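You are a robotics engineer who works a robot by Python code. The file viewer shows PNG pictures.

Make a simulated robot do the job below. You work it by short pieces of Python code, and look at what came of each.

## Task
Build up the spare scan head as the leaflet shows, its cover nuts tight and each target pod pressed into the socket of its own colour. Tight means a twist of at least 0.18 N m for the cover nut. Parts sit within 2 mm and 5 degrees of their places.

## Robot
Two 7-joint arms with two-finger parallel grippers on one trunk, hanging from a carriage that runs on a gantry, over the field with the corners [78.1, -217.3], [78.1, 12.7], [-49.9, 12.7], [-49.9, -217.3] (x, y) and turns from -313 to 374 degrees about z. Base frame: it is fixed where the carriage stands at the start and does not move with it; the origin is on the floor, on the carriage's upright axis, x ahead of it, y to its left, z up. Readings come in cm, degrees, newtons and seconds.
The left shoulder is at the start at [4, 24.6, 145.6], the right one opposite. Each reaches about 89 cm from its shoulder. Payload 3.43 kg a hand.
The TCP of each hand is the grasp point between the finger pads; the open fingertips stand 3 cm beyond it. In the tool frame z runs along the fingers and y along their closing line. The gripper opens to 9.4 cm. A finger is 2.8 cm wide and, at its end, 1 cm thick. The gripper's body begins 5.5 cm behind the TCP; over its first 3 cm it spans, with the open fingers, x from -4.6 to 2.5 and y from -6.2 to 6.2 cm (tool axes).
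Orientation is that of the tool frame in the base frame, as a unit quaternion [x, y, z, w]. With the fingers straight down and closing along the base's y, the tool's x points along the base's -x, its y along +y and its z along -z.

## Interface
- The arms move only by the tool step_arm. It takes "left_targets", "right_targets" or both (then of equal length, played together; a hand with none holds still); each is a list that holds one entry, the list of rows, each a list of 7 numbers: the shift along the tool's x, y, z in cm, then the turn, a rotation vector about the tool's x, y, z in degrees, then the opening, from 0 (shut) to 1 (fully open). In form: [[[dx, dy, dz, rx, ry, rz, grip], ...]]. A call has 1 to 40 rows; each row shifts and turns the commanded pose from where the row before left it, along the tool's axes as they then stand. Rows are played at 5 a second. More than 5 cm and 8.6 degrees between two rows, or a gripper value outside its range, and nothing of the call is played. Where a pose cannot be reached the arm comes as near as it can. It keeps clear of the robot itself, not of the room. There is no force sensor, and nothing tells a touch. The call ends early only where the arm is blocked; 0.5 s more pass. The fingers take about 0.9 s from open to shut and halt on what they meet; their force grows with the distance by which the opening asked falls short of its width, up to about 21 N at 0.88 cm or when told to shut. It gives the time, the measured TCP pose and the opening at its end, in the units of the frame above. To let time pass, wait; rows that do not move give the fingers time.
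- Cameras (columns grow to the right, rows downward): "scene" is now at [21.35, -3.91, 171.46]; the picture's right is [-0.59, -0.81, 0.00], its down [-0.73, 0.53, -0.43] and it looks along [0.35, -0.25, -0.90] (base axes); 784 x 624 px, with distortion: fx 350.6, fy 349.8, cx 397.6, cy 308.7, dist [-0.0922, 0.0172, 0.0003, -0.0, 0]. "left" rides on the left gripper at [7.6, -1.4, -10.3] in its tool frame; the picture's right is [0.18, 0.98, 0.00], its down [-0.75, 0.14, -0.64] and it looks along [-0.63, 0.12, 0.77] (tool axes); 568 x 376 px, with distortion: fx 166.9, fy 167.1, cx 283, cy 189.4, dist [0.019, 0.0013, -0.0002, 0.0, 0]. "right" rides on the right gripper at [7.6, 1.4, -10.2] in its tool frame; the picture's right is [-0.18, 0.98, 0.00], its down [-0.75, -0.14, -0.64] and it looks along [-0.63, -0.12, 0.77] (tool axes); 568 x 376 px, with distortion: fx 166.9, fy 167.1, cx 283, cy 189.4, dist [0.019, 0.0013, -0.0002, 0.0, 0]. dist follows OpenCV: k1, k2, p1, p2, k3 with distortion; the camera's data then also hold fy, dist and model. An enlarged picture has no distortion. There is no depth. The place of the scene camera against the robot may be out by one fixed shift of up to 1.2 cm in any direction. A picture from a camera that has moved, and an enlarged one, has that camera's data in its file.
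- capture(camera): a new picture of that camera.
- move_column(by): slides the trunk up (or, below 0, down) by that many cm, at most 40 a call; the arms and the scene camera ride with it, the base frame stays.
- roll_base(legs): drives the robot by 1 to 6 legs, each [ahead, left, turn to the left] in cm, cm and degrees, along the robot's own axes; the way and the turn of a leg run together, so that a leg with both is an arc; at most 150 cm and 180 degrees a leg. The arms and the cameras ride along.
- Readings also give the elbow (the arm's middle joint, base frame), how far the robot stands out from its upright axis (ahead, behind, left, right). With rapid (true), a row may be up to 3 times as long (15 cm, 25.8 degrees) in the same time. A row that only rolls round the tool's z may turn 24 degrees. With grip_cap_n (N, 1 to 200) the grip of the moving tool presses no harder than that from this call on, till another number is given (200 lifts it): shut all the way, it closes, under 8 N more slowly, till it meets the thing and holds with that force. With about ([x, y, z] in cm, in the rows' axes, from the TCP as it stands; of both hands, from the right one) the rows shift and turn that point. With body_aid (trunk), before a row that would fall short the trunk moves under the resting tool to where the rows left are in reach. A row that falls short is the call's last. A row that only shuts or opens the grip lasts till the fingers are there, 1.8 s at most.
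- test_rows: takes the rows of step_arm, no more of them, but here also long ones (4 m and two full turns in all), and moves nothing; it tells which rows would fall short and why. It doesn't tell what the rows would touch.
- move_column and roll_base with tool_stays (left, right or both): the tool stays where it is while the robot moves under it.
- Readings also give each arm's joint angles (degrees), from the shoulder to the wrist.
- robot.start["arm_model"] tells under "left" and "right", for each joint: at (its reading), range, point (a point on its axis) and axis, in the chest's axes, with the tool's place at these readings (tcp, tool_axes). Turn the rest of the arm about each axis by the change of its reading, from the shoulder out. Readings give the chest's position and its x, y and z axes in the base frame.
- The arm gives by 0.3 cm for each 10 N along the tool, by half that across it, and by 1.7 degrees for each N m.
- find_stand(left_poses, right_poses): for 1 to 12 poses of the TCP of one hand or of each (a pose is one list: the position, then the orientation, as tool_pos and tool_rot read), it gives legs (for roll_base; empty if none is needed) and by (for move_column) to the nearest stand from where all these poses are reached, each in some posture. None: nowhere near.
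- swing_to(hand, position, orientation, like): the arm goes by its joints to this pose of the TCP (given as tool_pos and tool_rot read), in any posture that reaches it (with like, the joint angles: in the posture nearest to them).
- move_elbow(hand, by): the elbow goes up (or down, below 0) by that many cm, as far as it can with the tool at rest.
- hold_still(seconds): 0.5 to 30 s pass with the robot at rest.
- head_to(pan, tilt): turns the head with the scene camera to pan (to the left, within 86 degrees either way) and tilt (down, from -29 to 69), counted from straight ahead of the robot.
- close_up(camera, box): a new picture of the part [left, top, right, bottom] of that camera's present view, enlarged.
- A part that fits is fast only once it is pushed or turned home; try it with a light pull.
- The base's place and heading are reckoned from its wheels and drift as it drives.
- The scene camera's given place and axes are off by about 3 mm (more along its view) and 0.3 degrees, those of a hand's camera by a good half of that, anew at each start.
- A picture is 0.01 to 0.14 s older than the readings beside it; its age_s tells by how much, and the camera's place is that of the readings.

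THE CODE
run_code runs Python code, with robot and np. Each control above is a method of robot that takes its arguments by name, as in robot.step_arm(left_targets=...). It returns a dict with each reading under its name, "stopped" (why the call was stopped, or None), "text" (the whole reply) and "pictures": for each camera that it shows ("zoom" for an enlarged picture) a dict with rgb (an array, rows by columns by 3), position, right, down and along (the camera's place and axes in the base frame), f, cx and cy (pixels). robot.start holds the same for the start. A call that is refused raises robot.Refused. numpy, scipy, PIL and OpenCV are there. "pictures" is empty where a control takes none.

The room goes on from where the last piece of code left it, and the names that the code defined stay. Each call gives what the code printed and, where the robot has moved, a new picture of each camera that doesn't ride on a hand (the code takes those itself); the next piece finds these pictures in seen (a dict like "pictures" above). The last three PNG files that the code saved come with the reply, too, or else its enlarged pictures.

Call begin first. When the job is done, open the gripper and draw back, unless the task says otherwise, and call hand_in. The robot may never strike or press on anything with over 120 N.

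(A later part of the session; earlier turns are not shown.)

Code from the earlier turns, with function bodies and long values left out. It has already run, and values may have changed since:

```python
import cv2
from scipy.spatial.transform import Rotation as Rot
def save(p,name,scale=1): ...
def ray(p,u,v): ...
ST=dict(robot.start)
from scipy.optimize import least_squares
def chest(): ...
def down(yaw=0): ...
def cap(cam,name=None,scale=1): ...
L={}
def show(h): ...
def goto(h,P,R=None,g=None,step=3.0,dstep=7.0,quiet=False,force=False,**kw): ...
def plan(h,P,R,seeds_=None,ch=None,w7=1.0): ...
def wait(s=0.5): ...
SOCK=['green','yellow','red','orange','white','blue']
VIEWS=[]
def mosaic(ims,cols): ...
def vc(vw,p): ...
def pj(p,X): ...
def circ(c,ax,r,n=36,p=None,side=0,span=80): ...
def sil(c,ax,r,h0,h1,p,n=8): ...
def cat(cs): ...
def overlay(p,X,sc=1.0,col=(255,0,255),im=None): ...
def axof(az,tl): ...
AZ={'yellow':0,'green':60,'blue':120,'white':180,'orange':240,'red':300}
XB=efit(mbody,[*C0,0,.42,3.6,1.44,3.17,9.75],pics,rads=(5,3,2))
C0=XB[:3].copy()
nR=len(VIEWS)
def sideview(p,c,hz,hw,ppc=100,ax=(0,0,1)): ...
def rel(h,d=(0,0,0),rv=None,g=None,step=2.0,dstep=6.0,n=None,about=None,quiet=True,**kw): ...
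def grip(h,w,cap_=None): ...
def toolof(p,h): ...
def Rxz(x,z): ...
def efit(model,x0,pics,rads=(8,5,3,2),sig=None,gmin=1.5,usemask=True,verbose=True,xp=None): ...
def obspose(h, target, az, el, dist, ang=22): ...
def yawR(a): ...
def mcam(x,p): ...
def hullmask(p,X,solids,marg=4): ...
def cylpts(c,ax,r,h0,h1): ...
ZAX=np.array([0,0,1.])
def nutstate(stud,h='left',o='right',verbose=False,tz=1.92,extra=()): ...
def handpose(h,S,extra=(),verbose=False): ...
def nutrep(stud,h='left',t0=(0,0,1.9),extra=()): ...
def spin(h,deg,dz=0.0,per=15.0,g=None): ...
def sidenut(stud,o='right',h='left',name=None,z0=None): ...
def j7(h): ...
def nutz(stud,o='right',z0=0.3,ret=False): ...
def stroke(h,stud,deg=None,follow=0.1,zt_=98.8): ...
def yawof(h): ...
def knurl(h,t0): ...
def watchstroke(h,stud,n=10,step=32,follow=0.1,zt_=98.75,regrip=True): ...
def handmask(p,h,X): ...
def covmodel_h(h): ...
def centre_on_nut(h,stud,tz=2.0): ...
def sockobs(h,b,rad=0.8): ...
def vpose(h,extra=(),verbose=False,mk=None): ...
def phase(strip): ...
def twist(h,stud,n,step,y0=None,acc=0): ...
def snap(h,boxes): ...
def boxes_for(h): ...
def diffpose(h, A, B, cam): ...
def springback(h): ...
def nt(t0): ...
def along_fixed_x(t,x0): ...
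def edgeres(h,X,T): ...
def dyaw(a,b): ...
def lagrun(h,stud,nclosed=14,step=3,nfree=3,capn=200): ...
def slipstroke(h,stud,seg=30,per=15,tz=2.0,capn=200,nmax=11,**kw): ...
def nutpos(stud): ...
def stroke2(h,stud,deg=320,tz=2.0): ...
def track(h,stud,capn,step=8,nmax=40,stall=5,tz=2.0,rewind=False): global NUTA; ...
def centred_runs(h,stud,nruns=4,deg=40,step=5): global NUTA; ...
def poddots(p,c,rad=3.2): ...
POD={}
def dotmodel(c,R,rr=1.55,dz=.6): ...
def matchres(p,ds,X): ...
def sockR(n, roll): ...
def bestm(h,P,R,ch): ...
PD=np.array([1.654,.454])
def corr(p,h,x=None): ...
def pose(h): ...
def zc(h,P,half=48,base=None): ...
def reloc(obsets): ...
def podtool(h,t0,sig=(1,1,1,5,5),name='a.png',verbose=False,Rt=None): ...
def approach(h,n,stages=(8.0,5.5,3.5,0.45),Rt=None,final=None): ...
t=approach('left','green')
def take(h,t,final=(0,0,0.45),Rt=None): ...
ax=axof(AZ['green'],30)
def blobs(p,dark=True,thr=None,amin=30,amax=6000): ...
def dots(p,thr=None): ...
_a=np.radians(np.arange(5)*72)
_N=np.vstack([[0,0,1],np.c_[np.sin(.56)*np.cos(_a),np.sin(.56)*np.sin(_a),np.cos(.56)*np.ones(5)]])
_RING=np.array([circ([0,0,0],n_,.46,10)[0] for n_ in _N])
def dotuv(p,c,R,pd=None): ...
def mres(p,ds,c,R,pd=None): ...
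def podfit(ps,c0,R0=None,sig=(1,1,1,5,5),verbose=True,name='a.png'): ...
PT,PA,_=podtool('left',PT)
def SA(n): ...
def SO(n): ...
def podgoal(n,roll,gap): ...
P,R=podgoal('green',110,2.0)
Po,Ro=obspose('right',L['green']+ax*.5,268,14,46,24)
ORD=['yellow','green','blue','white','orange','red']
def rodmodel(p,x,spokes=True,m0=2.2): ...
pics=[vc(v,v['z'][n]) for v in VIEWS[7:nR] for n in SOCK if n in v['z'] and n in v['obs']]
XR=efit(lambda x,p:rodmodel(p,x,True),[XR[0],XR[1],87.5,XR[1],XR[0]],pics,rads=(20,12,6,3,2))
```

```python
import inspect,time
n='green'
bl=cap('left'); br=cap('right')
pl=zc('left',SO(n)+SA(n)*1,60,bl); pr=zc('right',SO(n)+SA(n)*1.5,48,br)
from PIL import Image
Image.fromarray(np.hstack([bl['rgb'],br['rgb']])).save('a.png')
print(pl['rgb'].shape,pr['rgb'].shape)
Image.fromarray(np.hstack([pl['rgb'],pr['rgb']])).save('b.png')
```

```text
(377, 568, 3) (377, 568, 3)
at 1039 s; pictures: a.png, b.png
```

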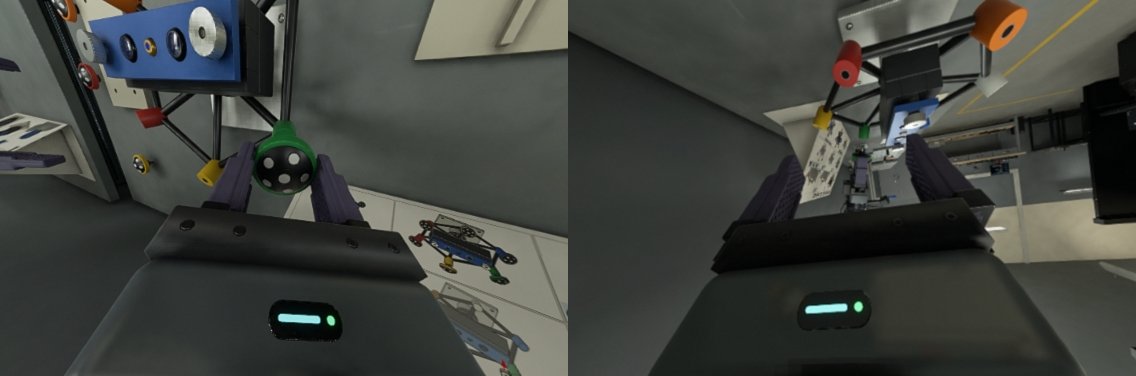

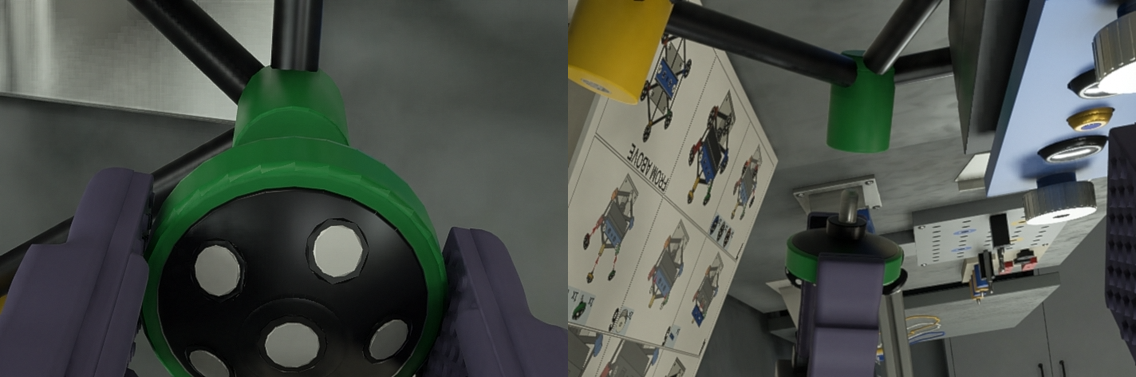

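```python
def latdir(p,c,ax):
    v=p['position']-c; v=v-ax*(v@ax); v/=np.linalg.norm(v); return v,np.cross(ax,v)
def podsolid(top,ax): return np.vstack([cylpts(top,ax,2.72,-2.1,-1.0),cylpts(top,ax,1.0,-.1,0),cylpts(top,ax,.9,-3.3,-3.2)])
def fingers(h):
    P,R=pose(h); w=ST[h+'_gripper_width']/2
    return [P+R.apply([[x,s*y,z] for x in(-1.5,1.5) for y in(w,w+1.3) for z in(-5,3.05)]) for s in(1,-1)]
def fitsock(p,n,solids,verbose=True,rads=(10,6,3,2)):
    ax=SA(n); c0=SO(n); v,w=latdir(p,c0,ax)
    def mk(c): return cat(sil(c,ax,1.39,-1.9,-.15,p,14)+[circ(c,ax,1.39,24,p,1,75),circ(c,ax,1.39,24,p,-1,75)])
    X,T=mk(c0); k=hullmask(p,X,solids)
    if (p['position']-c0)@ax<0: k[-24:]=False
    def m(x,p_):
        X,T=mk(c0+x[0]*w+x[1]*ax+x[2]*v); return X[k],T[k]
    x=efit(m,np.zeros(3),[p],rads=rads,sig=(.3,.3,.08),verbose=verbose)
    return c0+x[0]*w+x[1]*ax+x[2]*v,m(x,p)[0]
def fitstem(p,top,ax,solids,verbose=True,parts='scr',rads=(10,6,3,2)):
    v,w=latdir(p,top,ax)
    def mk(x):
        a=ax+w*np.radians(x[2]); a/=np.linalg.norm(a); tip=top-ax*4.65+x[0]*w+x[1]*ax; t=tip+a*4.65
        cs=sil(t,a,.39,-4.45,-3.45,p,10)+sil(t,a,.87,-3.2,-2.95,p,4)+sil(t,a,2.7,-1.95,-1.2,p,7)+[circ(t-a*2.05,a,2.7,30,p,1,80),circ(t-a*3.25,a,.87,10,p,1,70)]
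        return cat(cs)+(tip,a)
    k=hullmask(p,mk(np.zeros(3))[0],solids) if len(solids) else slice(None)
    def m(x,p_):
        X,T=mk(x)[:2]; return X[k],T[k]
    x=efit(m,np.zeros(3),[p],rads=rads,sig=(.3,.3,1.),verbose=verbose)
    return mk(x)[2],mk(x)[3],m(x,p)[0]
def podstate(n,h='left',o='right',verbose=True):
    global PT,PA
    ax=SA(n); PT,PA,res=podtool(h,PT,name=None,Rt=Rxz([1,0,0],PA))
    P,R=pose(h); top=P+R.apply(PT); pa=R.apply(PA); tip=top-pa*4.65
    p=zc(h,SO(n)-ax*.3,40); Pp,Rp=toolof(p,h); toph=Pp+Rp.apply(PT); pah=Rp.apply(PA)
    c1,X1=fitsock(p,n,[podsolid(toph,pah)]+fingers(h),verbose); v1,w1=latdir(p,c1,ax); d1=(toph-pah*4.65-c1)
    q=zc(o,(SO(n)+tip)/2+ax*.8,26)
    c2,X2=fitsock(q,n,[podsolid(top,pa)]+fingers(h),verbose); v2,w2=latdir(q,c2,ax)
    t2,a2,X3=fitstem(q,top+(c2-SO(n)),pa,fingers(h)+[cylpts(c2,ax,1.39,-2,0)],verbose); d2=t2-c2
    d=np.linalg.solve(np.array([w1,w2,ax]),[d1@w1,d2@w2,d2@ax]); lat=d-ax*(d@ax)
    print('gap',d@ax,'(own cam',d1@ax,') lat own',d1@w1,'obs',d2@w2,'w1.w2',w1@w2,'| lat',lat,'| tilt own',np.degrees(pah@w1),'obs',np.degrees(a2@w2),'pred',np.degrees(pa@w2),'| by readings',(tip-SO(n))@np.array([w1,w2,ax]).T)
    save(np.hstack([overlay(p,X1,1.5),overlay(q,np.vstack([X2,X3]),1.5)]),'a.png')
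    return lat,d@ax
lat,gap=podstate('green')
```

```text
pod in tool [ 0.045 -0.031  0.328] axis tilt(deg) [ 0.553 -0.786] res [0.1 0.1 0.3 0.4 0.4 0.2]
fit [-0.06   0.044  0.098] sd [0.004 0.065 0.021] n 33 inl 0.94 med 0.16
fit [-0.073 -0.073 -0.082] sd [0.005 0.017 0.073] n 52 inl 0.9 med 0.4
fit [ 0.068  0.111 -0.281] sd [0.008 0.013 0.226] n 38 inl 0.82 med 0.5
gap 2.1070770143389606 (own cam 1.9290464263907998 ) lat own -0.03430128340855549 obs 0.14101250584772002 w1.w2 0.06118718672454414 | lat [ 0.136  0.025 -0.052] | tilt own 0.4124744124097805 obs -0.3905522401775217 pred -0.1092620401372199 | by readings [-0.168  0.073  1.996]
at 1039 s; pictures: a.png
```

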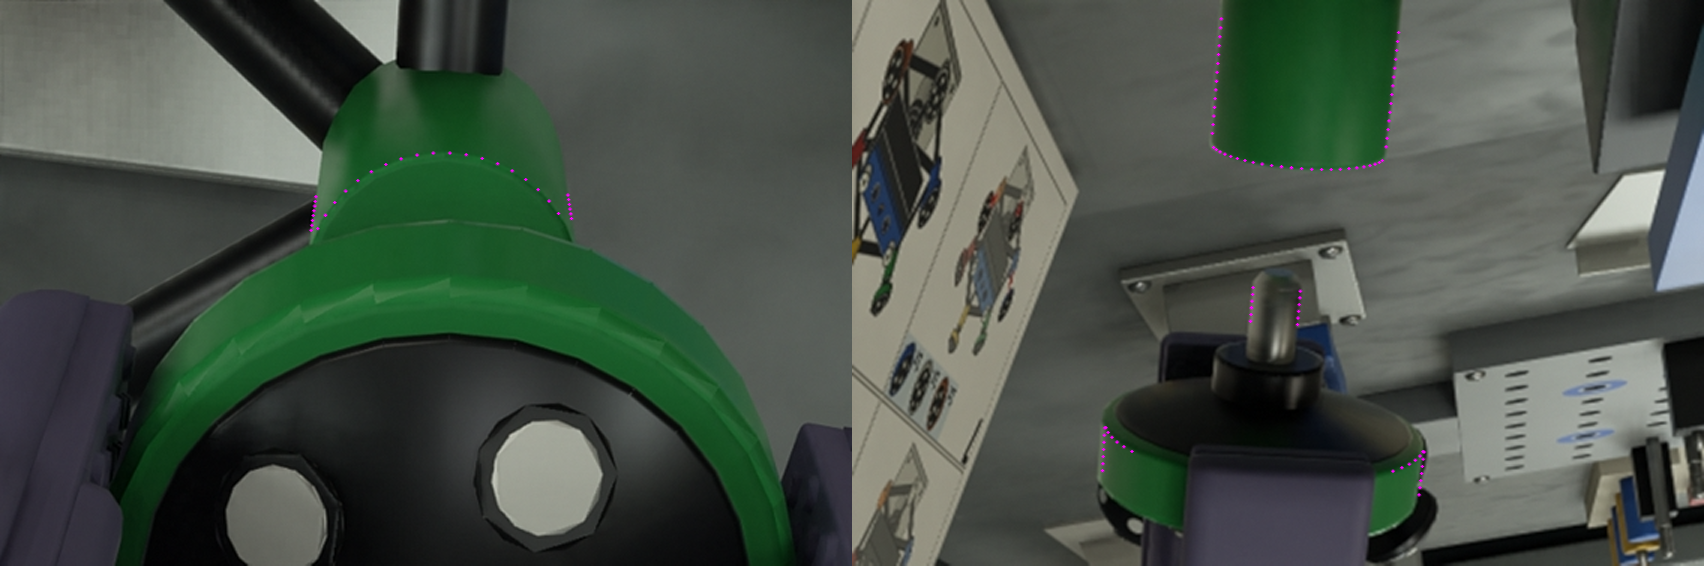

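```python
n='green'
rel('left',-lat-SA(n)*(2.0-.55),step=.5); wait()
lat,gap=podstate(n)
```

```text
pod in tool [ 0.042 -0.029  0.336] axis tilt(deg) [ 0.356 -0.632] res [ 0.2  0.2  0.3 55.   0.1  0.1]
fit [0. 0. 0.] sd [0.3  0.3  0.08] n 0 inl nan med nan
fit [-0.056 -0.072 -0.084] sd [0.005 0.017 0.073] n 52 inl 0.9 med 0.36
fit [-0.049  0.012  2.862] sd [0.01  0.011 0.249] n 34 inl 0.56 med 0.72
gap 0.5030867890588773 (own cam 0.5120546706006651 ) lat own 0.010302177543239857 obs -0.2442803739475916 w1.w2 0.06488549508162238 | lat [-0.236 -0.     0.068] | tilt own 0.29127030684425065 obs 2.959781678299592 pred 0.10113451352347928 | by readings [-0.078 -0.195  0.491]
at 1041 s; pictures: scene, a.png
```

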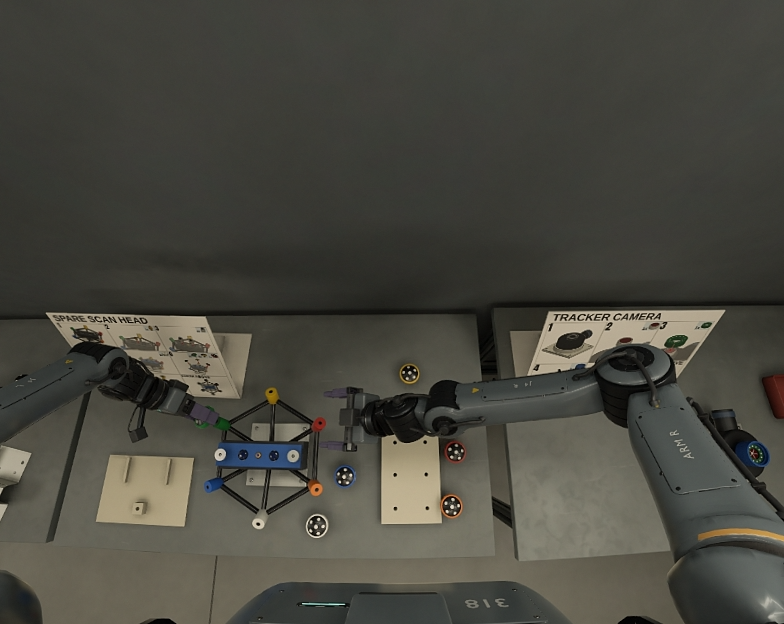

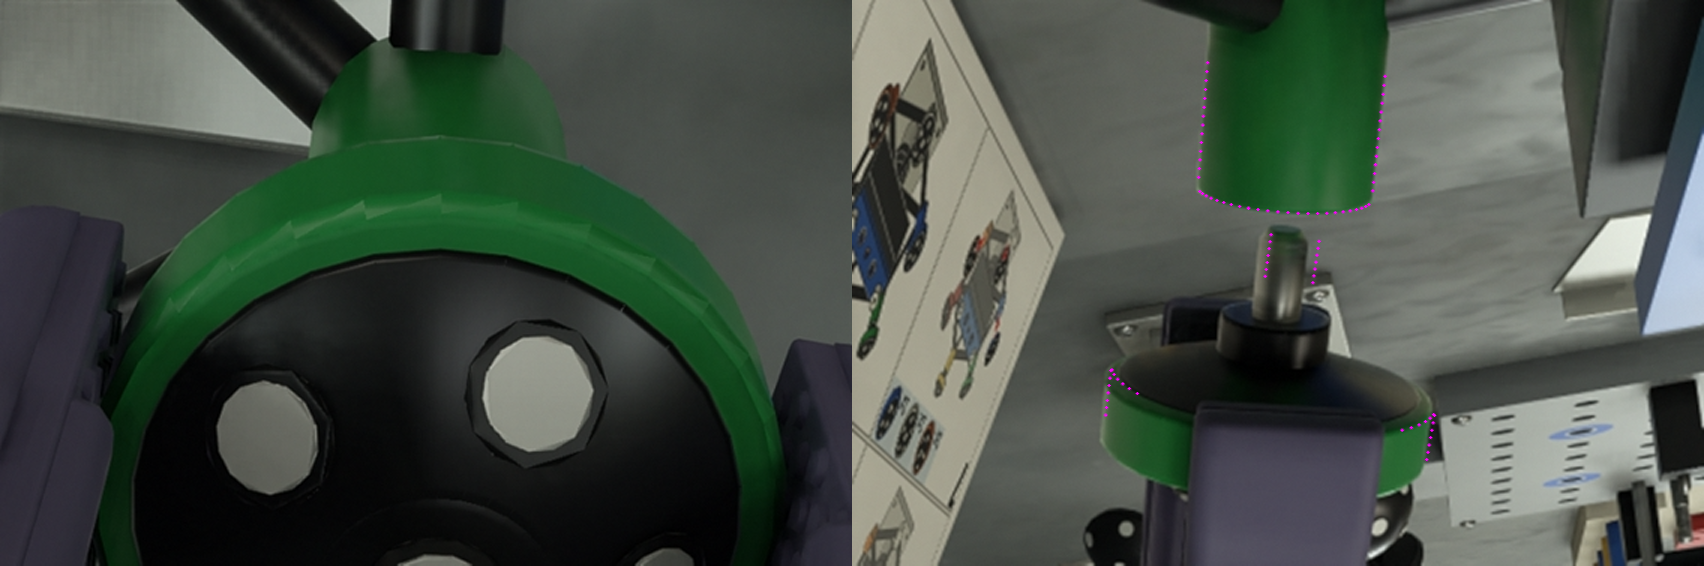

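```python
def fitsock(p,n,solids,verbose=True,rads=(14,8,4,2),h0=-1.9):
    ax=SA(n); c0=SO(n); v,w=latdir(p,c0,ax)
    def mk(c): return cat(sil(c,ax,1.39,h0,-.15,p,24)+[circ(c,ax,1.39,24,p,1,75),circ(c,ax,1.39,24,p,-1,75)])
    X,T=mk(c0); k=hullmask(p,X,solids)
    if (p['position']-c0)@ax<0: k[-24:]=False
    def m(x,p_):
        X,T=mk(c0+x[0]*w+x[1]*ax+x[2]*v); return X[k],T[k]
    x=efit(m,np.zeros(3),[p],rads=rads,sig=(.3,.2,.08),verbose=verbose)
    return c0+x[0]*w+x[1]*ax+x[2]*v,m(x,p)[0]
def fitstem(p,top,ax,solids,verbose=True):
    v,w=latdir(p,top,ax)
    def mk(x,st):
        a=ax+w*np.radians(x[2]); a/=np.linalg.norm(a); t=top-ax*2+x[0]*w+x[1]*ax+x[3]*v+a*2; tip=t-a*4.65
        cs=sil(t,a,.87,-3.2,-2.9,p,5)+sil(t,a,2.69,-1.95,-1.2,p,9)+[circ(t-a*2.05,a,2.69,30,p,1,80),circ(t-a*3.25,a,.87,12,p,1,70)]
        if st: cs+=sil(t,a,.39,-4.45,-3.5,p,10)
        return cat(cs)+(tip,a)
    x=np.zeros(4)
    for st,rads in((0,(14,8,4)),(1,(3,2))):
        k=hullmask(p,mk(x,st)[0],solids)
        def m(x,p_):
            X,T=mk(x,st)[:2]; return X[k],T[k]
        x=efit(m,x,[p],rads=rads,sig=(.3,.2,.3,.2),verbose=verbose and st,xp=np.zeros(4))
    return mk(x,1)[2],mk(x,1)[3],m(x,p)[0]
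def podstate(n,h='left',o='right',verbose=True):
    global PT,PA
    ax=SA(n); PT,PA,res=podtool(h,PT,name=None,Rt=Rxz([1,0,0],PA))
    P,R=pose(h); top=P+R.apply(PT); pa=R.apply(PA); tip=top-pa*4.65
    p=zc(h,SO(n)-ax*.3,40); Pp,Rp=toolof(p,h); toph=Pp+Rp.apply(PT); pah=Rp.apply(PA)
    c1,X1=fitsock(p,n,[podsolid(toph,pah)],verbose,h0=-2.9); v1,w1=latdir(p,c1,ax); d1=(toph-pah*4.65-c1)
    q=zc(o,(SO(n)+tip)/2+ax*.8,26); F=fingers(h); F=[min(F,key=lambda f:np.linalg.norm(f.mean(0)-q['position']))]
    c2,X2=fitsock(q,n,[podsolid(top,pa)]+F,verbose); v2,w2=latdir(q,c2,ax)
    t2,a2,X3=fitstem(q,top+(c2-SO(n)),pa,F+[cylpts(c2,ax,1.39,-2,0)],verbose); d2=t2-c2
    d=np.linalg.solve(np.array([w1,w2,ax]),[d1@w1,d2@w2,d2@ax]); lat=d-ax*(d@ax)
    print('gap %.3f (own cam %.3f) lat own %.3f obs %.3f w1.w2 %.2f'%(d@ax,d1@ax,d1@w1,d2@w2,w1@w2),'| lat',lat,'| tilt own %.2f obs %.2f pred %.2f'%tuple(np.degrees([pah@w1,a2@w2,pa@w2])),'| by readings',(tip-SO(n))@np.array([w1,w2,ax]).T)
    save(np.hstack([overlay(p,X1,1.5),overlay(q,np.vstack([X2,X3]),1.5)]),'a.png')
    global PQ; PQ=(p,c1,q,c2)
    return lat,d@ax
lat,gap=podstate(n)
im=sideview(PQ[2],PQ[3]+SA(n)*1.2,3.2,3.2,110,SA(n)); print(type(im),np.shape(im)); im=np.ascontiguousarray(im); im[:,im.shape[1]//2]=(255,0,255); save(im,'b.png')
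```

```text
pod in tool [ 0.04  -0.029  0.337] axis tilt(deg) [ 0.576 -0.654] res [0.1 0.1 0.3 0.3 0.3 0.1]
fit [0. 0. 0.] sd [0.3  0.2  0.08] n 0 inl nan med nan
fit [-0.056 -0.062 -0.13 ] sd [0.004 0.016 0.068] n 72 inl 0.93 med 0.38
fit [ 0.12   0.143 -0.134 -0.018] sd [0.005 0.028 0.166 0.089] n 73 inl 0.78 med 0.42
gap 0.634 (own cam 0.511) lat own 0.012 obs -0.050 w1.w2 0.06 | lat [-0.048 -0.009  0.018] | tilt own 0.27 obs -0.25 pred -0.12 | by readings [-0.076 -0.175  0.49 ]
<class 'numpy.ndarray'> (705, 705, 3)
at 1041 s; pictures: a.png, b.png
```

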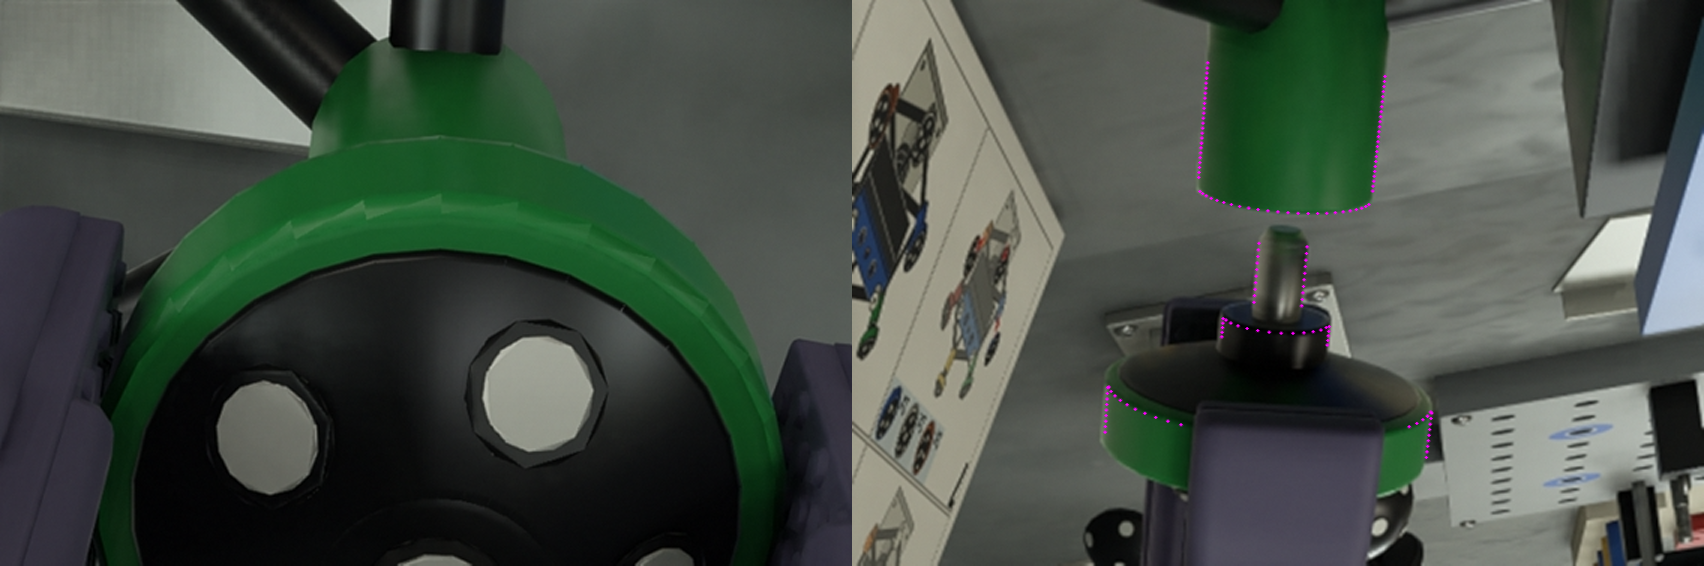

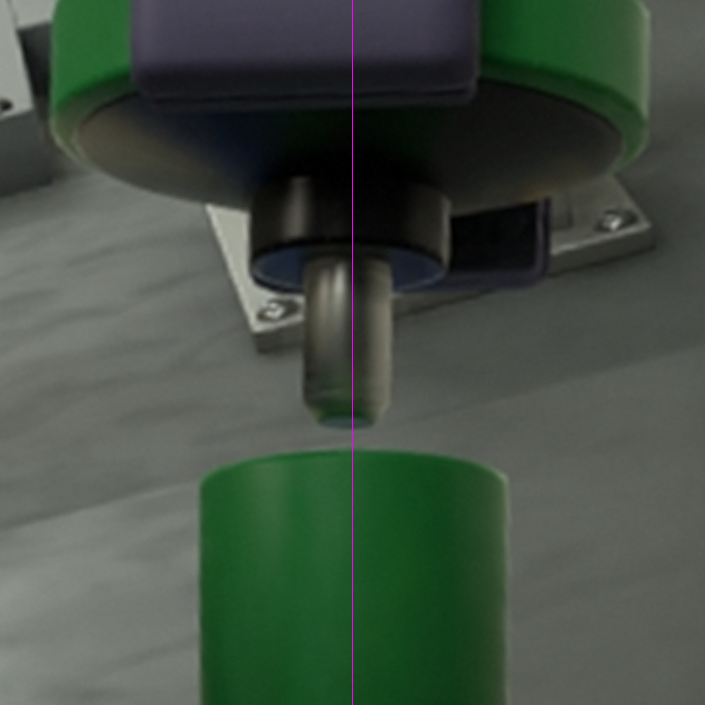

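```python
def fitsock(p,n,solids,verbose=True,rads=(14,8,4,2),h0=-1.9,back=False):
    ax=SA(n); c0=SO(n); v,w=latdir(p,c0,ax)
    def mk(x):
        c=c0+x[0]*w+x[1]*ax+x[2]*v
        cs=sil(c,ax,1.39,h0,-.15,p,24)+[circ(c,ax,1.39,24,p,1,75)]
        if (p['position']-c0)@ax>0: cs+=[circ(c,ax,1.39,24,p,-1,75)]
        if back:
            X,T=circ(c-ax*x[3],ax,1.39,60,p,1,90); i=np.r_[0:18,42:60]; cs+=[(X[i],T[i])]
        return cat(cs)
    x0=np.array([0,0,0,SL]); k=hullmask(p,mk(x0)[0],solids)
    def m(x,p_):
        X,T=mk(x); return X[k],T[k]
    x=efit(m,x0,[p],rads=rads,sig=(.3,.2,.08,.3),verbose=verbose)
    return c0+x[0]*w+x[1]*ax+x[2]*v,m(x,p)[0]
SL=3.2
src=inspect.getsource(podstate).replace("h0=-2.9)","h0=-2.9,back=True)"); exec(src); PODSTATE_SRC=src
lat,gap=podstate(n)
```

```text
pod in tool [ 0.039 -0.028  0.339] axis tilt(deg) [ 0.595 -0.665] res [0.2 0.1 0.3 0.3 0.3 0.2]
fit [-0.012 -0.047  0.1    3.306] sd [0.004 0.171 0.034 0.187] n 29 inl 0.97 med 0.26
fit [-0.056 -0.062 -0.13   3.2  ] sd [0.004 0.016 0.068 0.3  ] n 72 inl 0.93 med 0.35
fit [ 0.118  0.122 -0.244  0.011] sd [0.005 0.028 0.169 0.091] n 71 inl 0.8 med 0.47
gap 0.611 (own cam 0.557) lat own 0.024 obs -0.044 w1.w2 0.07 | lat [-0.042 -0.02   0.022] | tilt own 0.28 obs -0.38 pred -0.14 | by readings [-0.077 -0.172  0.488]
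at 1041 s; pictures: a.png
```

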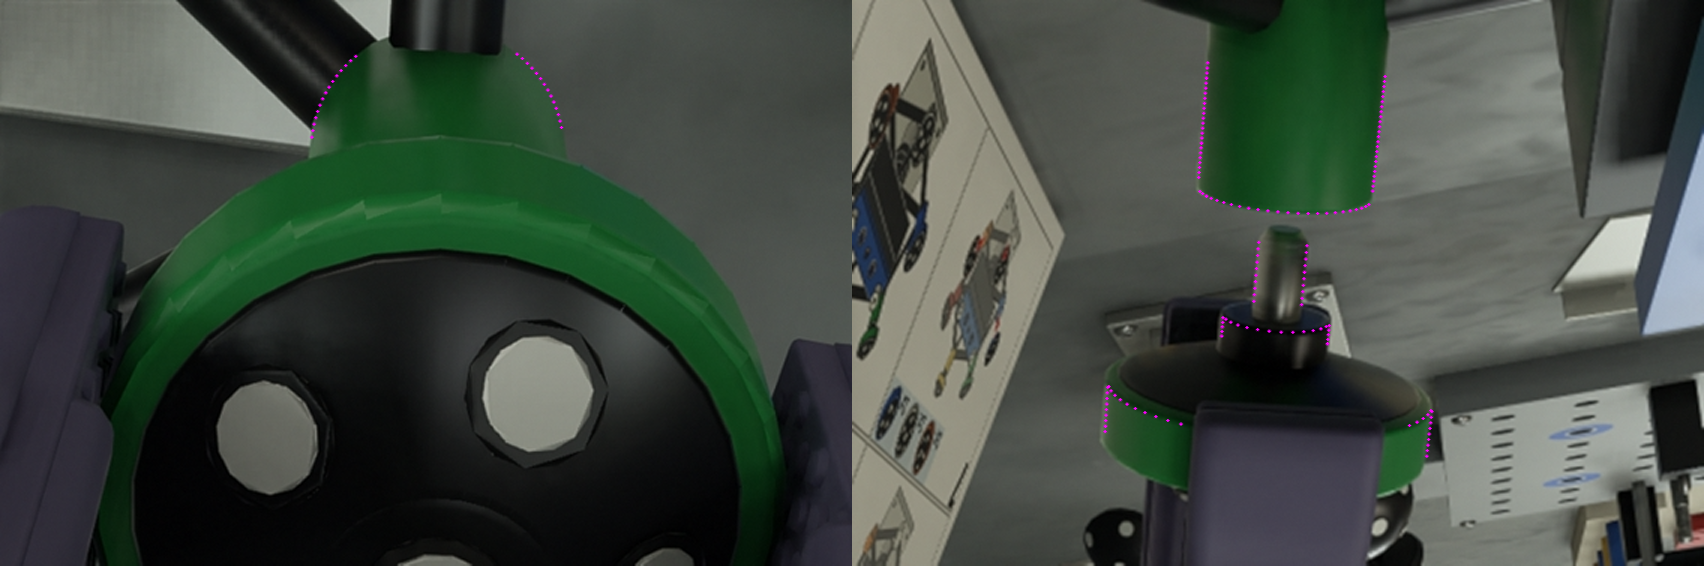

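```python
SL=3.3
def sv(name='b.png'):
    im=np.ascontiguousarray(sideview(PQ[2],PQ[3]+SA(n)*1.2,2.6,3.2,100,SA(n))); im[:,im.shape[1]//2]=(255,0,255); save(im,name); return im
rel('left',-lat*.8-SA(n)*1.1,step=.2); wait()
lat,gap=podstate(n); sv();
```

```text
pod in tool [ 0.059 -0.036  0.302] axis tilt(deg) [ 0.272 -1.465] res [ 0.2  0.2  0.1  0.2 88.   0.2]
fit [-0.019 -0.048  0.018  3.408] sd [0.005 0.173 0.045 0.197] n 22 inl 1.0 med 0.27
fit [-0.117  0.018 -0.149  3.3  ] sd [0.004 0.016 0.07  0.3  ] n 72 inl 0.94 med 0.52
fit [ 0.129 -0.06   0.025  0.49 ] sd [0.006 0.022 0.188 0.09 ] n 60 inl 0.72 med 0.6
gap -0.469 (own cam -0.408) lat own -0.053 obs 0.037 w1.w2 0.07 | lat [ 0.034  0.047 -0.033] | tilt own 1.32 obs 0.21 pred 0.19 | by readings [-0.249 -0.093 -0.398]
at 1043 s; pictures: scene, a.png, b.png
```

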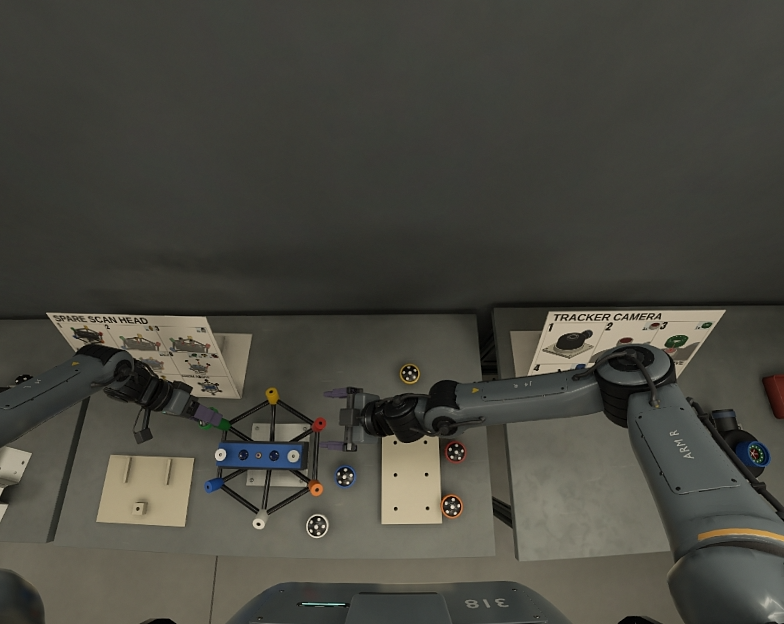

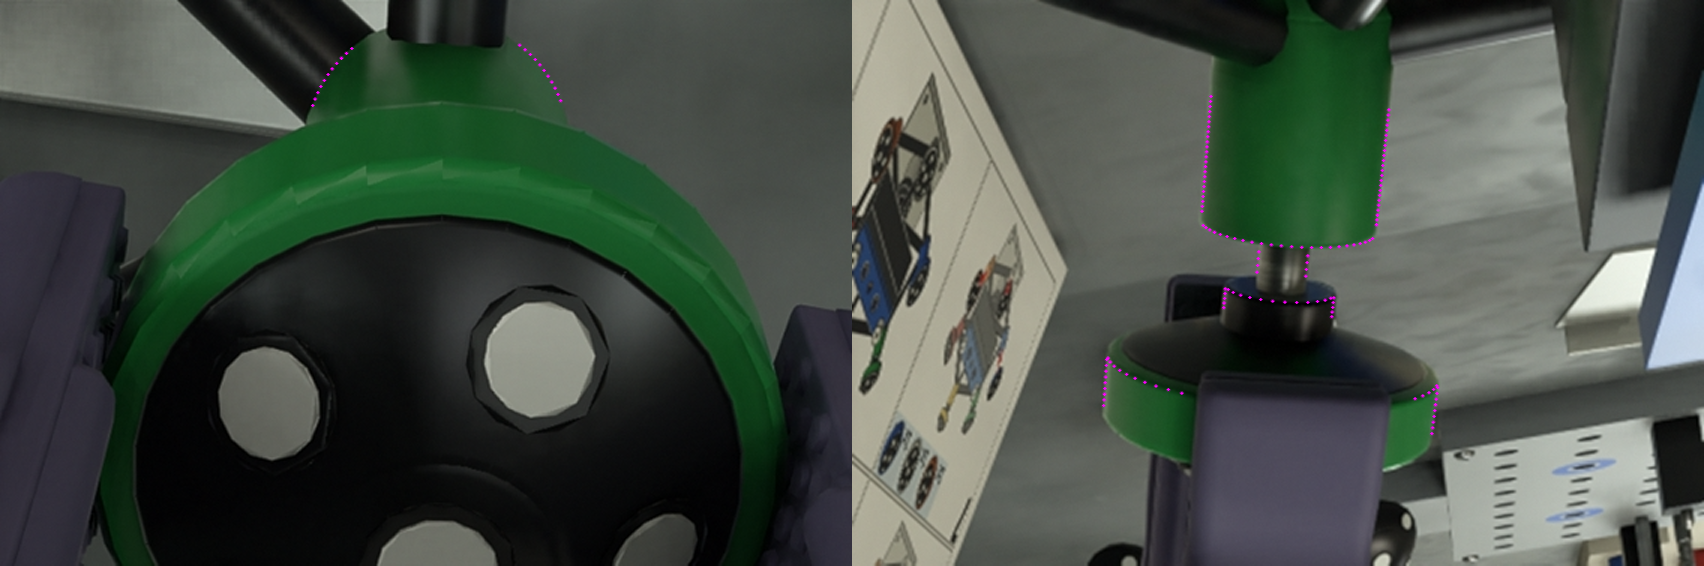

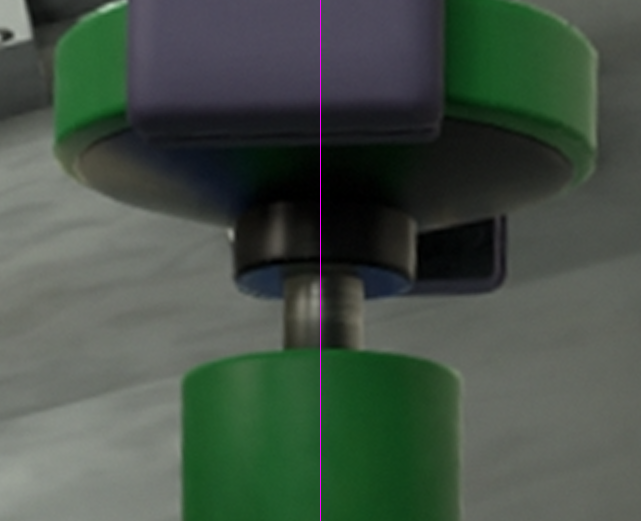

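```python
rel('left',-SA(n)*1.0,step=.2); wait()
lat,gap=podstate(n); sv();
```

```text
pod in tool [ 0.043 -0.031  0.332] axis tilt(deg) [ 0.445 -0.844] res [0.2 0.1 0.2 0.3 0.4 0.2]
fit [-0.077 -0.016 -0.022  3.336] sd [0.006 0.176 0.059 0.21 ] n 15 inl 0.93 med 0.28
fit [-0.113  0.051 -0.139  3.3  ] sd [0.004 0.021 0.07  0.3  ] n 55 inl 0.95 med 0.51
fit [ 0.074 -0.071  0.383  0.298] sd [0.006 0.026 0.182 0.091] n 37 inl 0.81 med 0.24
gap -1.263 (own cam -1.158) lat own -0.013 obs 0.022 w1.w2 0.06 | lat [ 0.021  0.011 -0.012] | tilt own 0.34 obs 0.58 pred 0.19 | by readings [-0.201 -0.035 -1.189]
at 1044 s; pictures: scene, a.png, b.png
```

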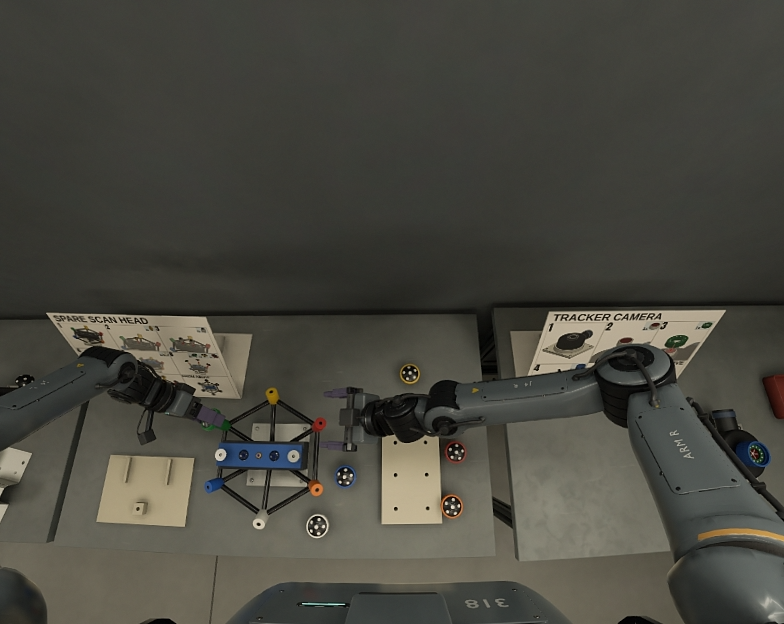

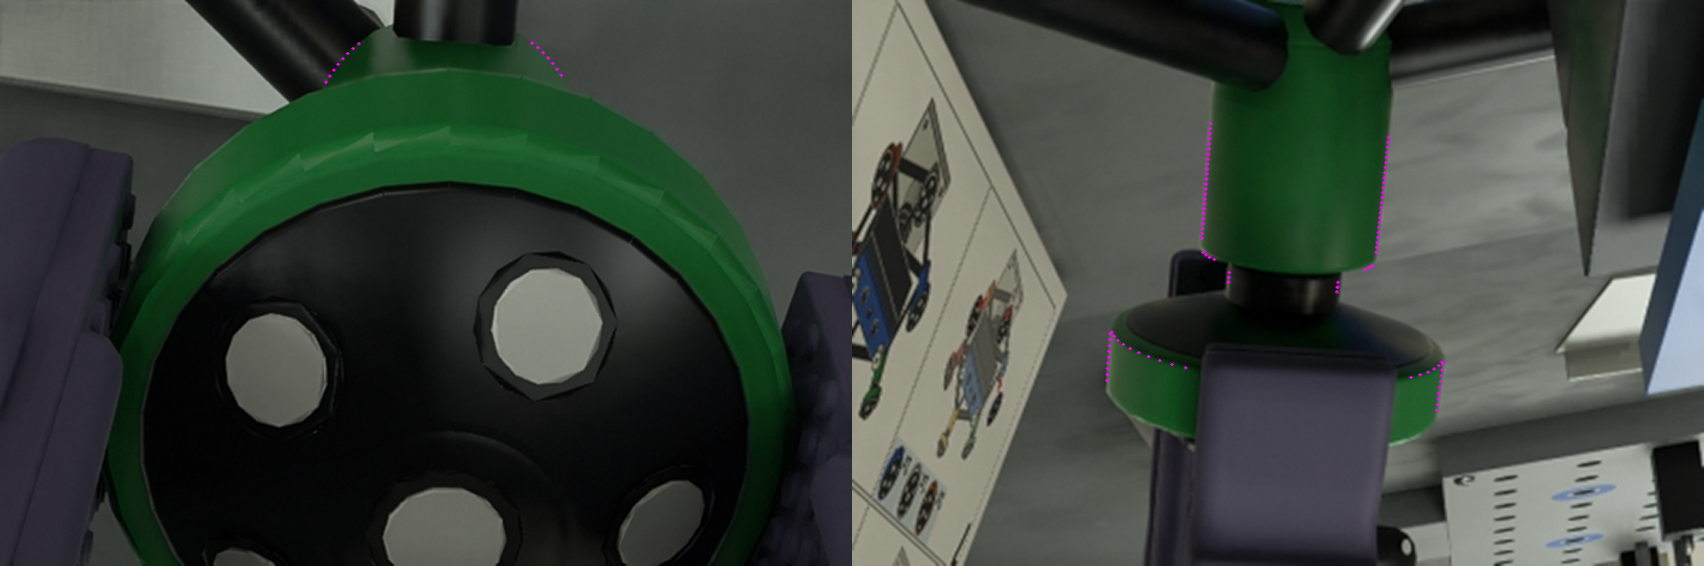

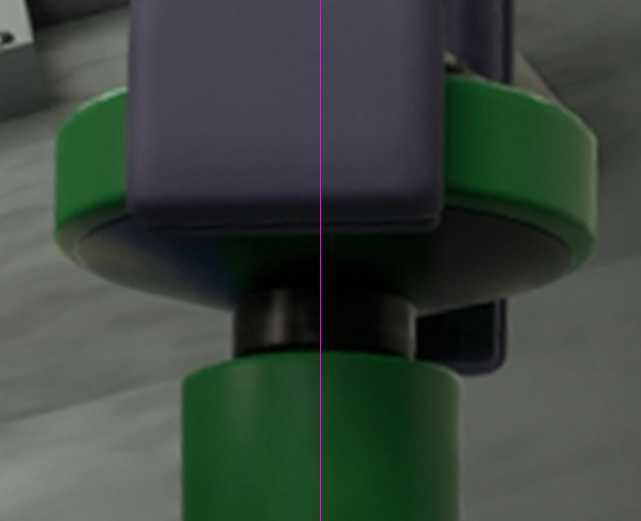

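```python
rel('left',-SA(n)*0.5,step=.1); wait()
lat,gap=podstate(n); sv();
```

```text
pod in tool [ 0.046 -0.034  0.326] axis tilt(deg) [ 0.369 -0.855] res [0.2 0.  0.2 0.3 0.3 0.2]
fit [-0.041 -0.051  0.017  3.414] sd [0.008 0.177 0.065 0.216] n 10 inl 1.0 med 0.3
fit [-0.313 -0.06  -0.133  3.3  ] sd [0.004 0.026 0.069 0.3  ] n 51 inl 0.94 med 0.47
fit [ 0.078 -0.072  0.306  0.284] sd [0.006 0.025 0.168 0.091] n 36 inl 0.83 med 0.26
gap -1.409 (own cam -1.374) lat own -0.020 obs 0.026 w1.w2 0.05 | lat [ 0.025  0.017 -0.016] | tilt own 0.21 obs 0.49 pred 0.18 | by readings [-0.174 -0.038 -1.336]
at 1046 s; pictures: scene, a.png, b.png
```

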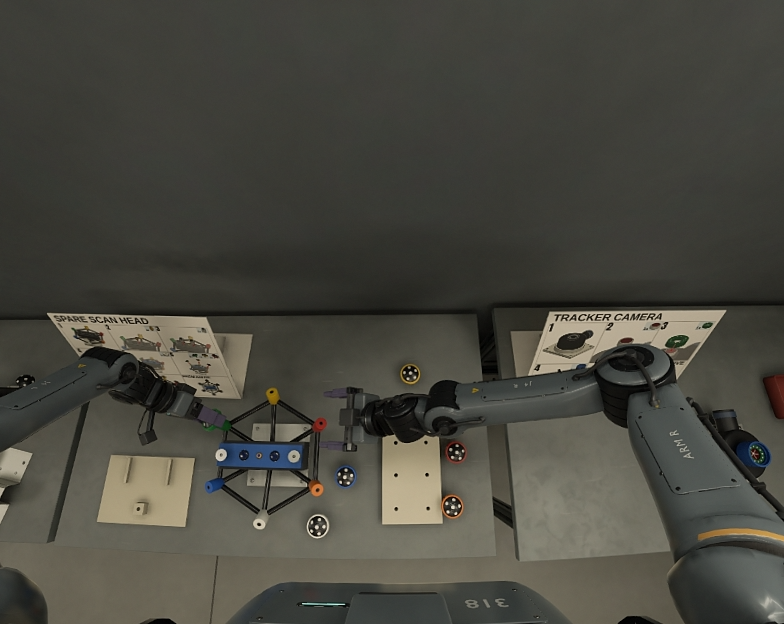

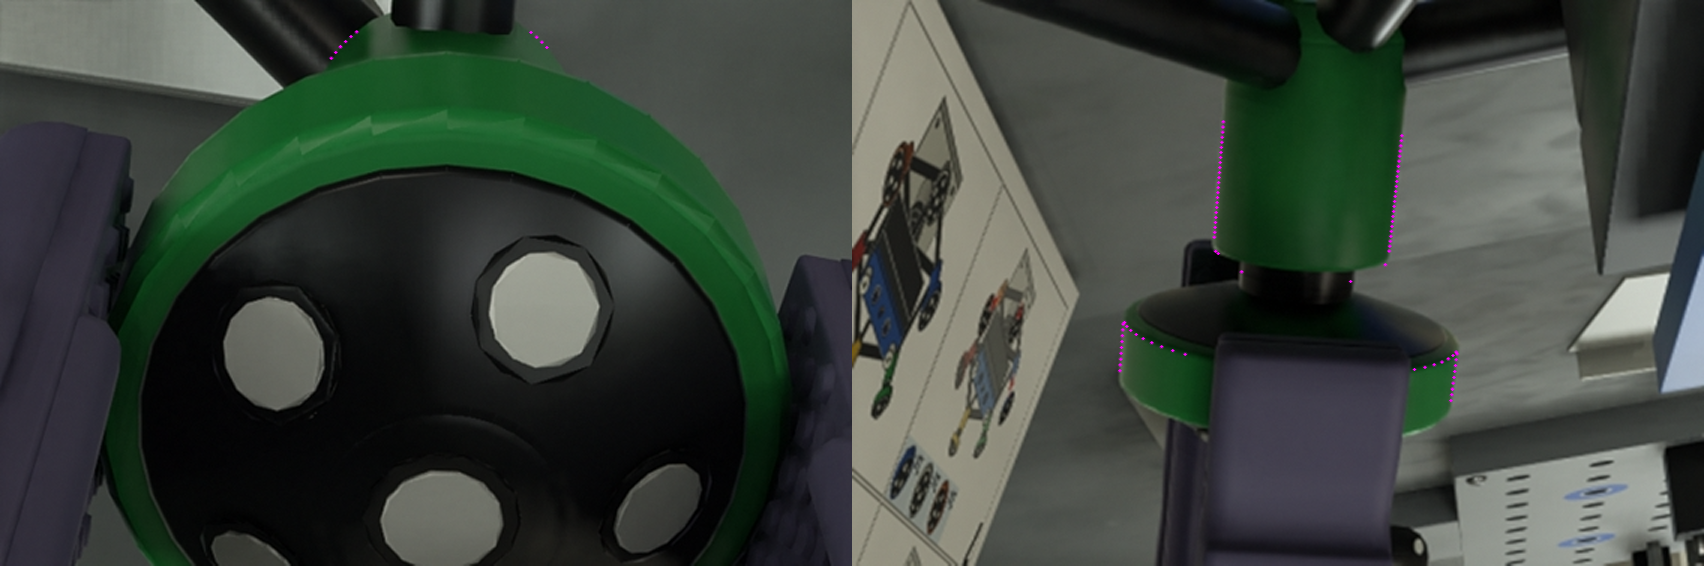

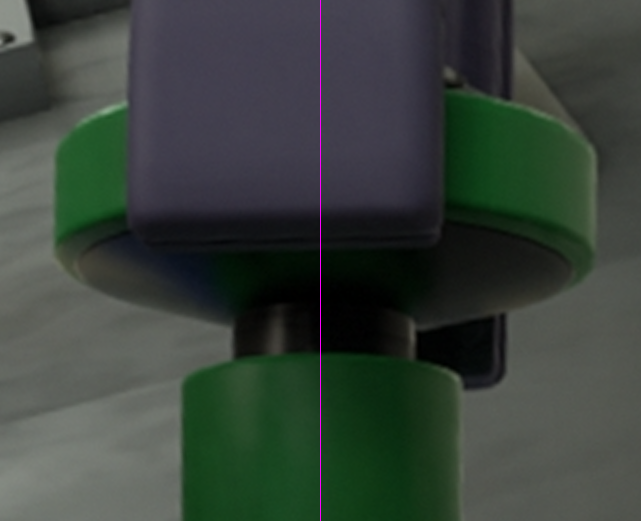

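```python
rel('left',-SA(n)*0.3,step=.1); wait()
lat,gap=podstate(n); sv(); print(chest())
```

```text
pod in tool [ 0.057 -0.041  0.302] axis tilt(deg) [ 0.154 -1.689] res [ 0.2  0.3 77.2  0.1 88.1  0.3]
fit [-0.043 -0.052  0.016  3.416] sd [0.008 0.177 0.065 0.216] n 10 inl 1.0 med 0.26
fit [-0.315 -0.054 -0.14   3.3  ] sd [0.004 0.026 0.069 0.3  ] n 50 inl 0.96 med 0.47
fit [ 0.095 -0.07   0.277  0.314] sd [0.006 0.023 0.162 0.088] n 36 inl 0.89 med 0.2
gap -1.387 (own cam -1.357) lat own -0.085 obs 0.025 w1.w2 0.05 | lat [ 0.022  0.075 -0.044] | tilt own 0.96 obs 0.56 pred 0.28 | by readings [-0.238 -0.058 -1.311]
(array([  53.27, -104.83,  154.61]), array([[ 1.   ,  0.005, -0.001],
       [-0.005,  1.   , -0.002],
       [ 0.001,  0.002,  1.   ]]))
at 1047 s; pictures: scene, a.png, b.png
```

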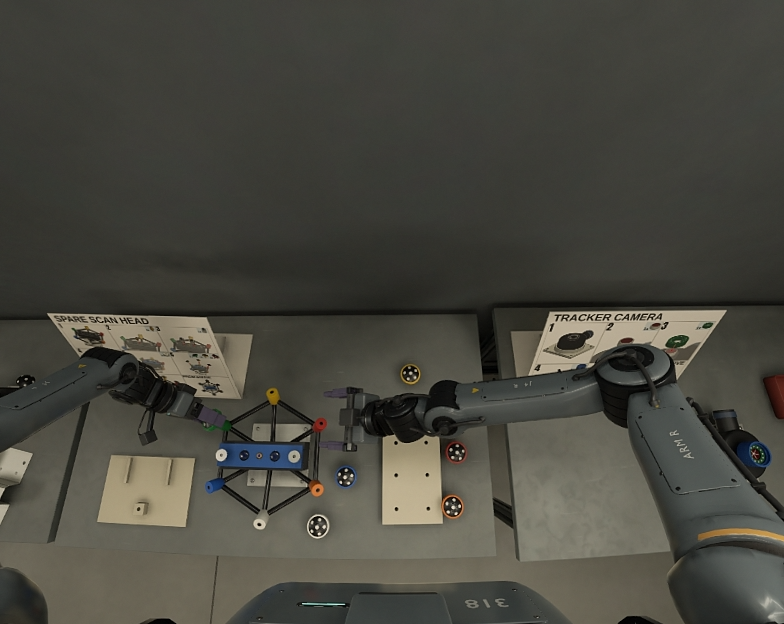

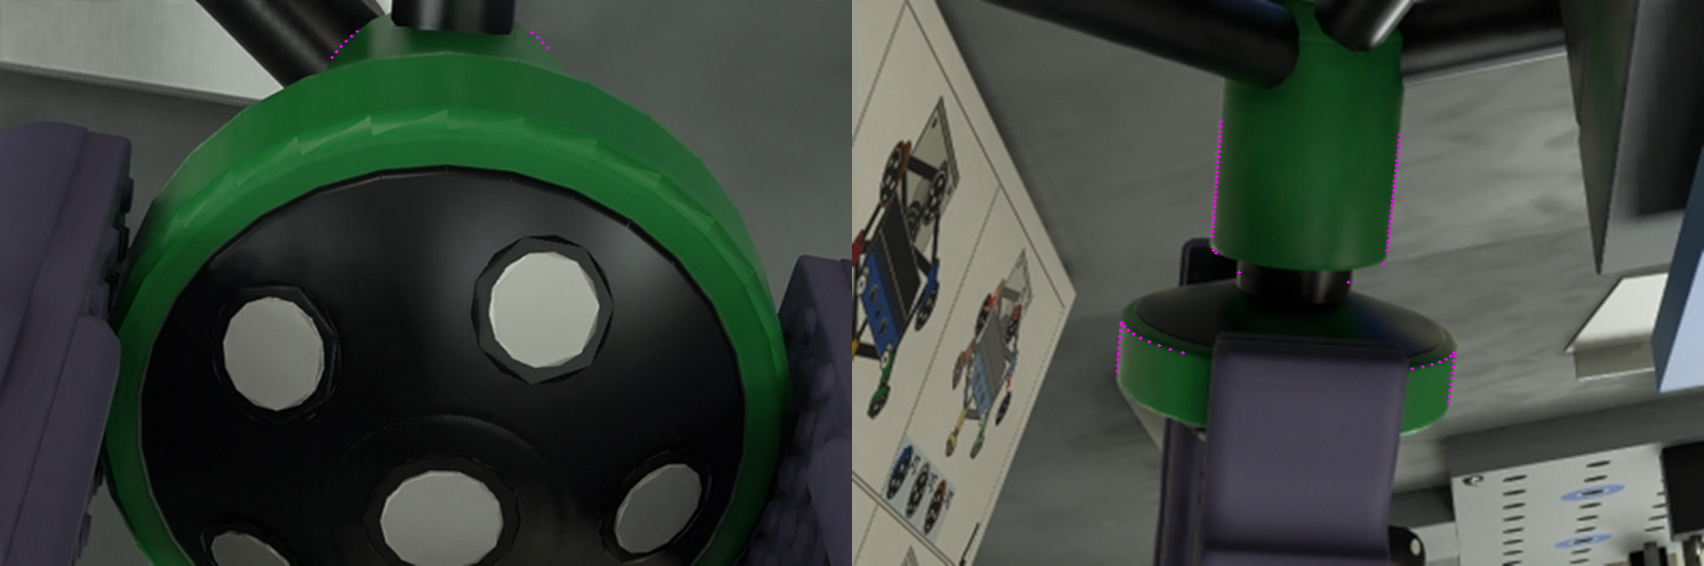

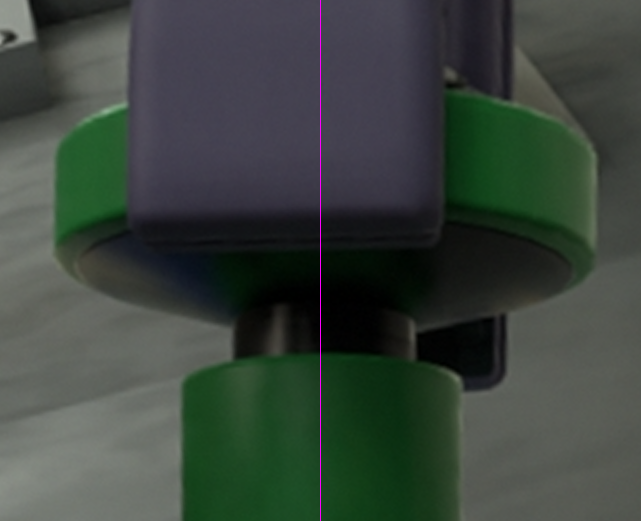

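```python
rel('left',SA(n)*0.75,step=.2); wait()
P,R=obspose('right',L['green'],268,27,44,24); print(P, pose('right')[0])
goto('right',P,R); wait()
def seatview(n,o,name='b.png',half=16):
    q=zc(o,SO(n)+SA(n)*.5,half); ax=SA(n); top=SO(n)+ax*3.25
    print('view angle over face plane',np.degrees(np.arcsin((q['position']-SO(n))@ax/np.linalg.norm(q['position']-SO(n)))))
    c2,X2=fitsock(q,n,[podsolid(top,ax)],False)
    im=np.ascontiguousarray(sideview(q,c2+ax*.8,2.0,3.0,130,ax)); 
    if name: save(np.clip(255*(im/255.)**.6,0,255),name)
    return q,c2,im
q,c2,im=seatview(n,'right'); lat,gap=podstate(n)
```

```text
[ 80.522 -87.198 108.183] [ 80.319 -91.676 102.68 ]
err [-0.215 -0.158  0.017] [ 0.436  0.189 -0.09 ] q [59.1, 9.0, -108.2, 100.5, -27.3, -27.5, 68.9] w 9.39
view angle over face plane -0.29256436461190427
pod in tool [ 0.044 -0.03   0.333] axis tilt(deg) [ 0.576 -0.811] res [0.2 0.1 0.2 0.3 0.4 0.2]
fit [ 0.032 -0.001 -0.02   3.303] sd [0.006 0.176 0.061 0.212] n 14 inl 1.0 med 0.37
fit [-0.052 -0.123 -0.01   3.3  ] sd [0.005 0.008 0.08  0.3  ] n 36 inl 0.92 med 0.11
fit [ 0.1   -0.055  0.521 -0.278] sd [0.005 0.007 0.143 0.088] n 41 inl 0.93 med 0.26
gap -1.395 (own cam -1.254) lat own -0.007 obs 0.037 w1.w2 0.12 | lat [ 0.036  0.005 -0.013] | tilt own 0.50 obs 0.63 pred 0.11 | by readings [-0.182 -0.039 -1.343]
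at 1051 s; pictures: scene, b.png, a.png
```

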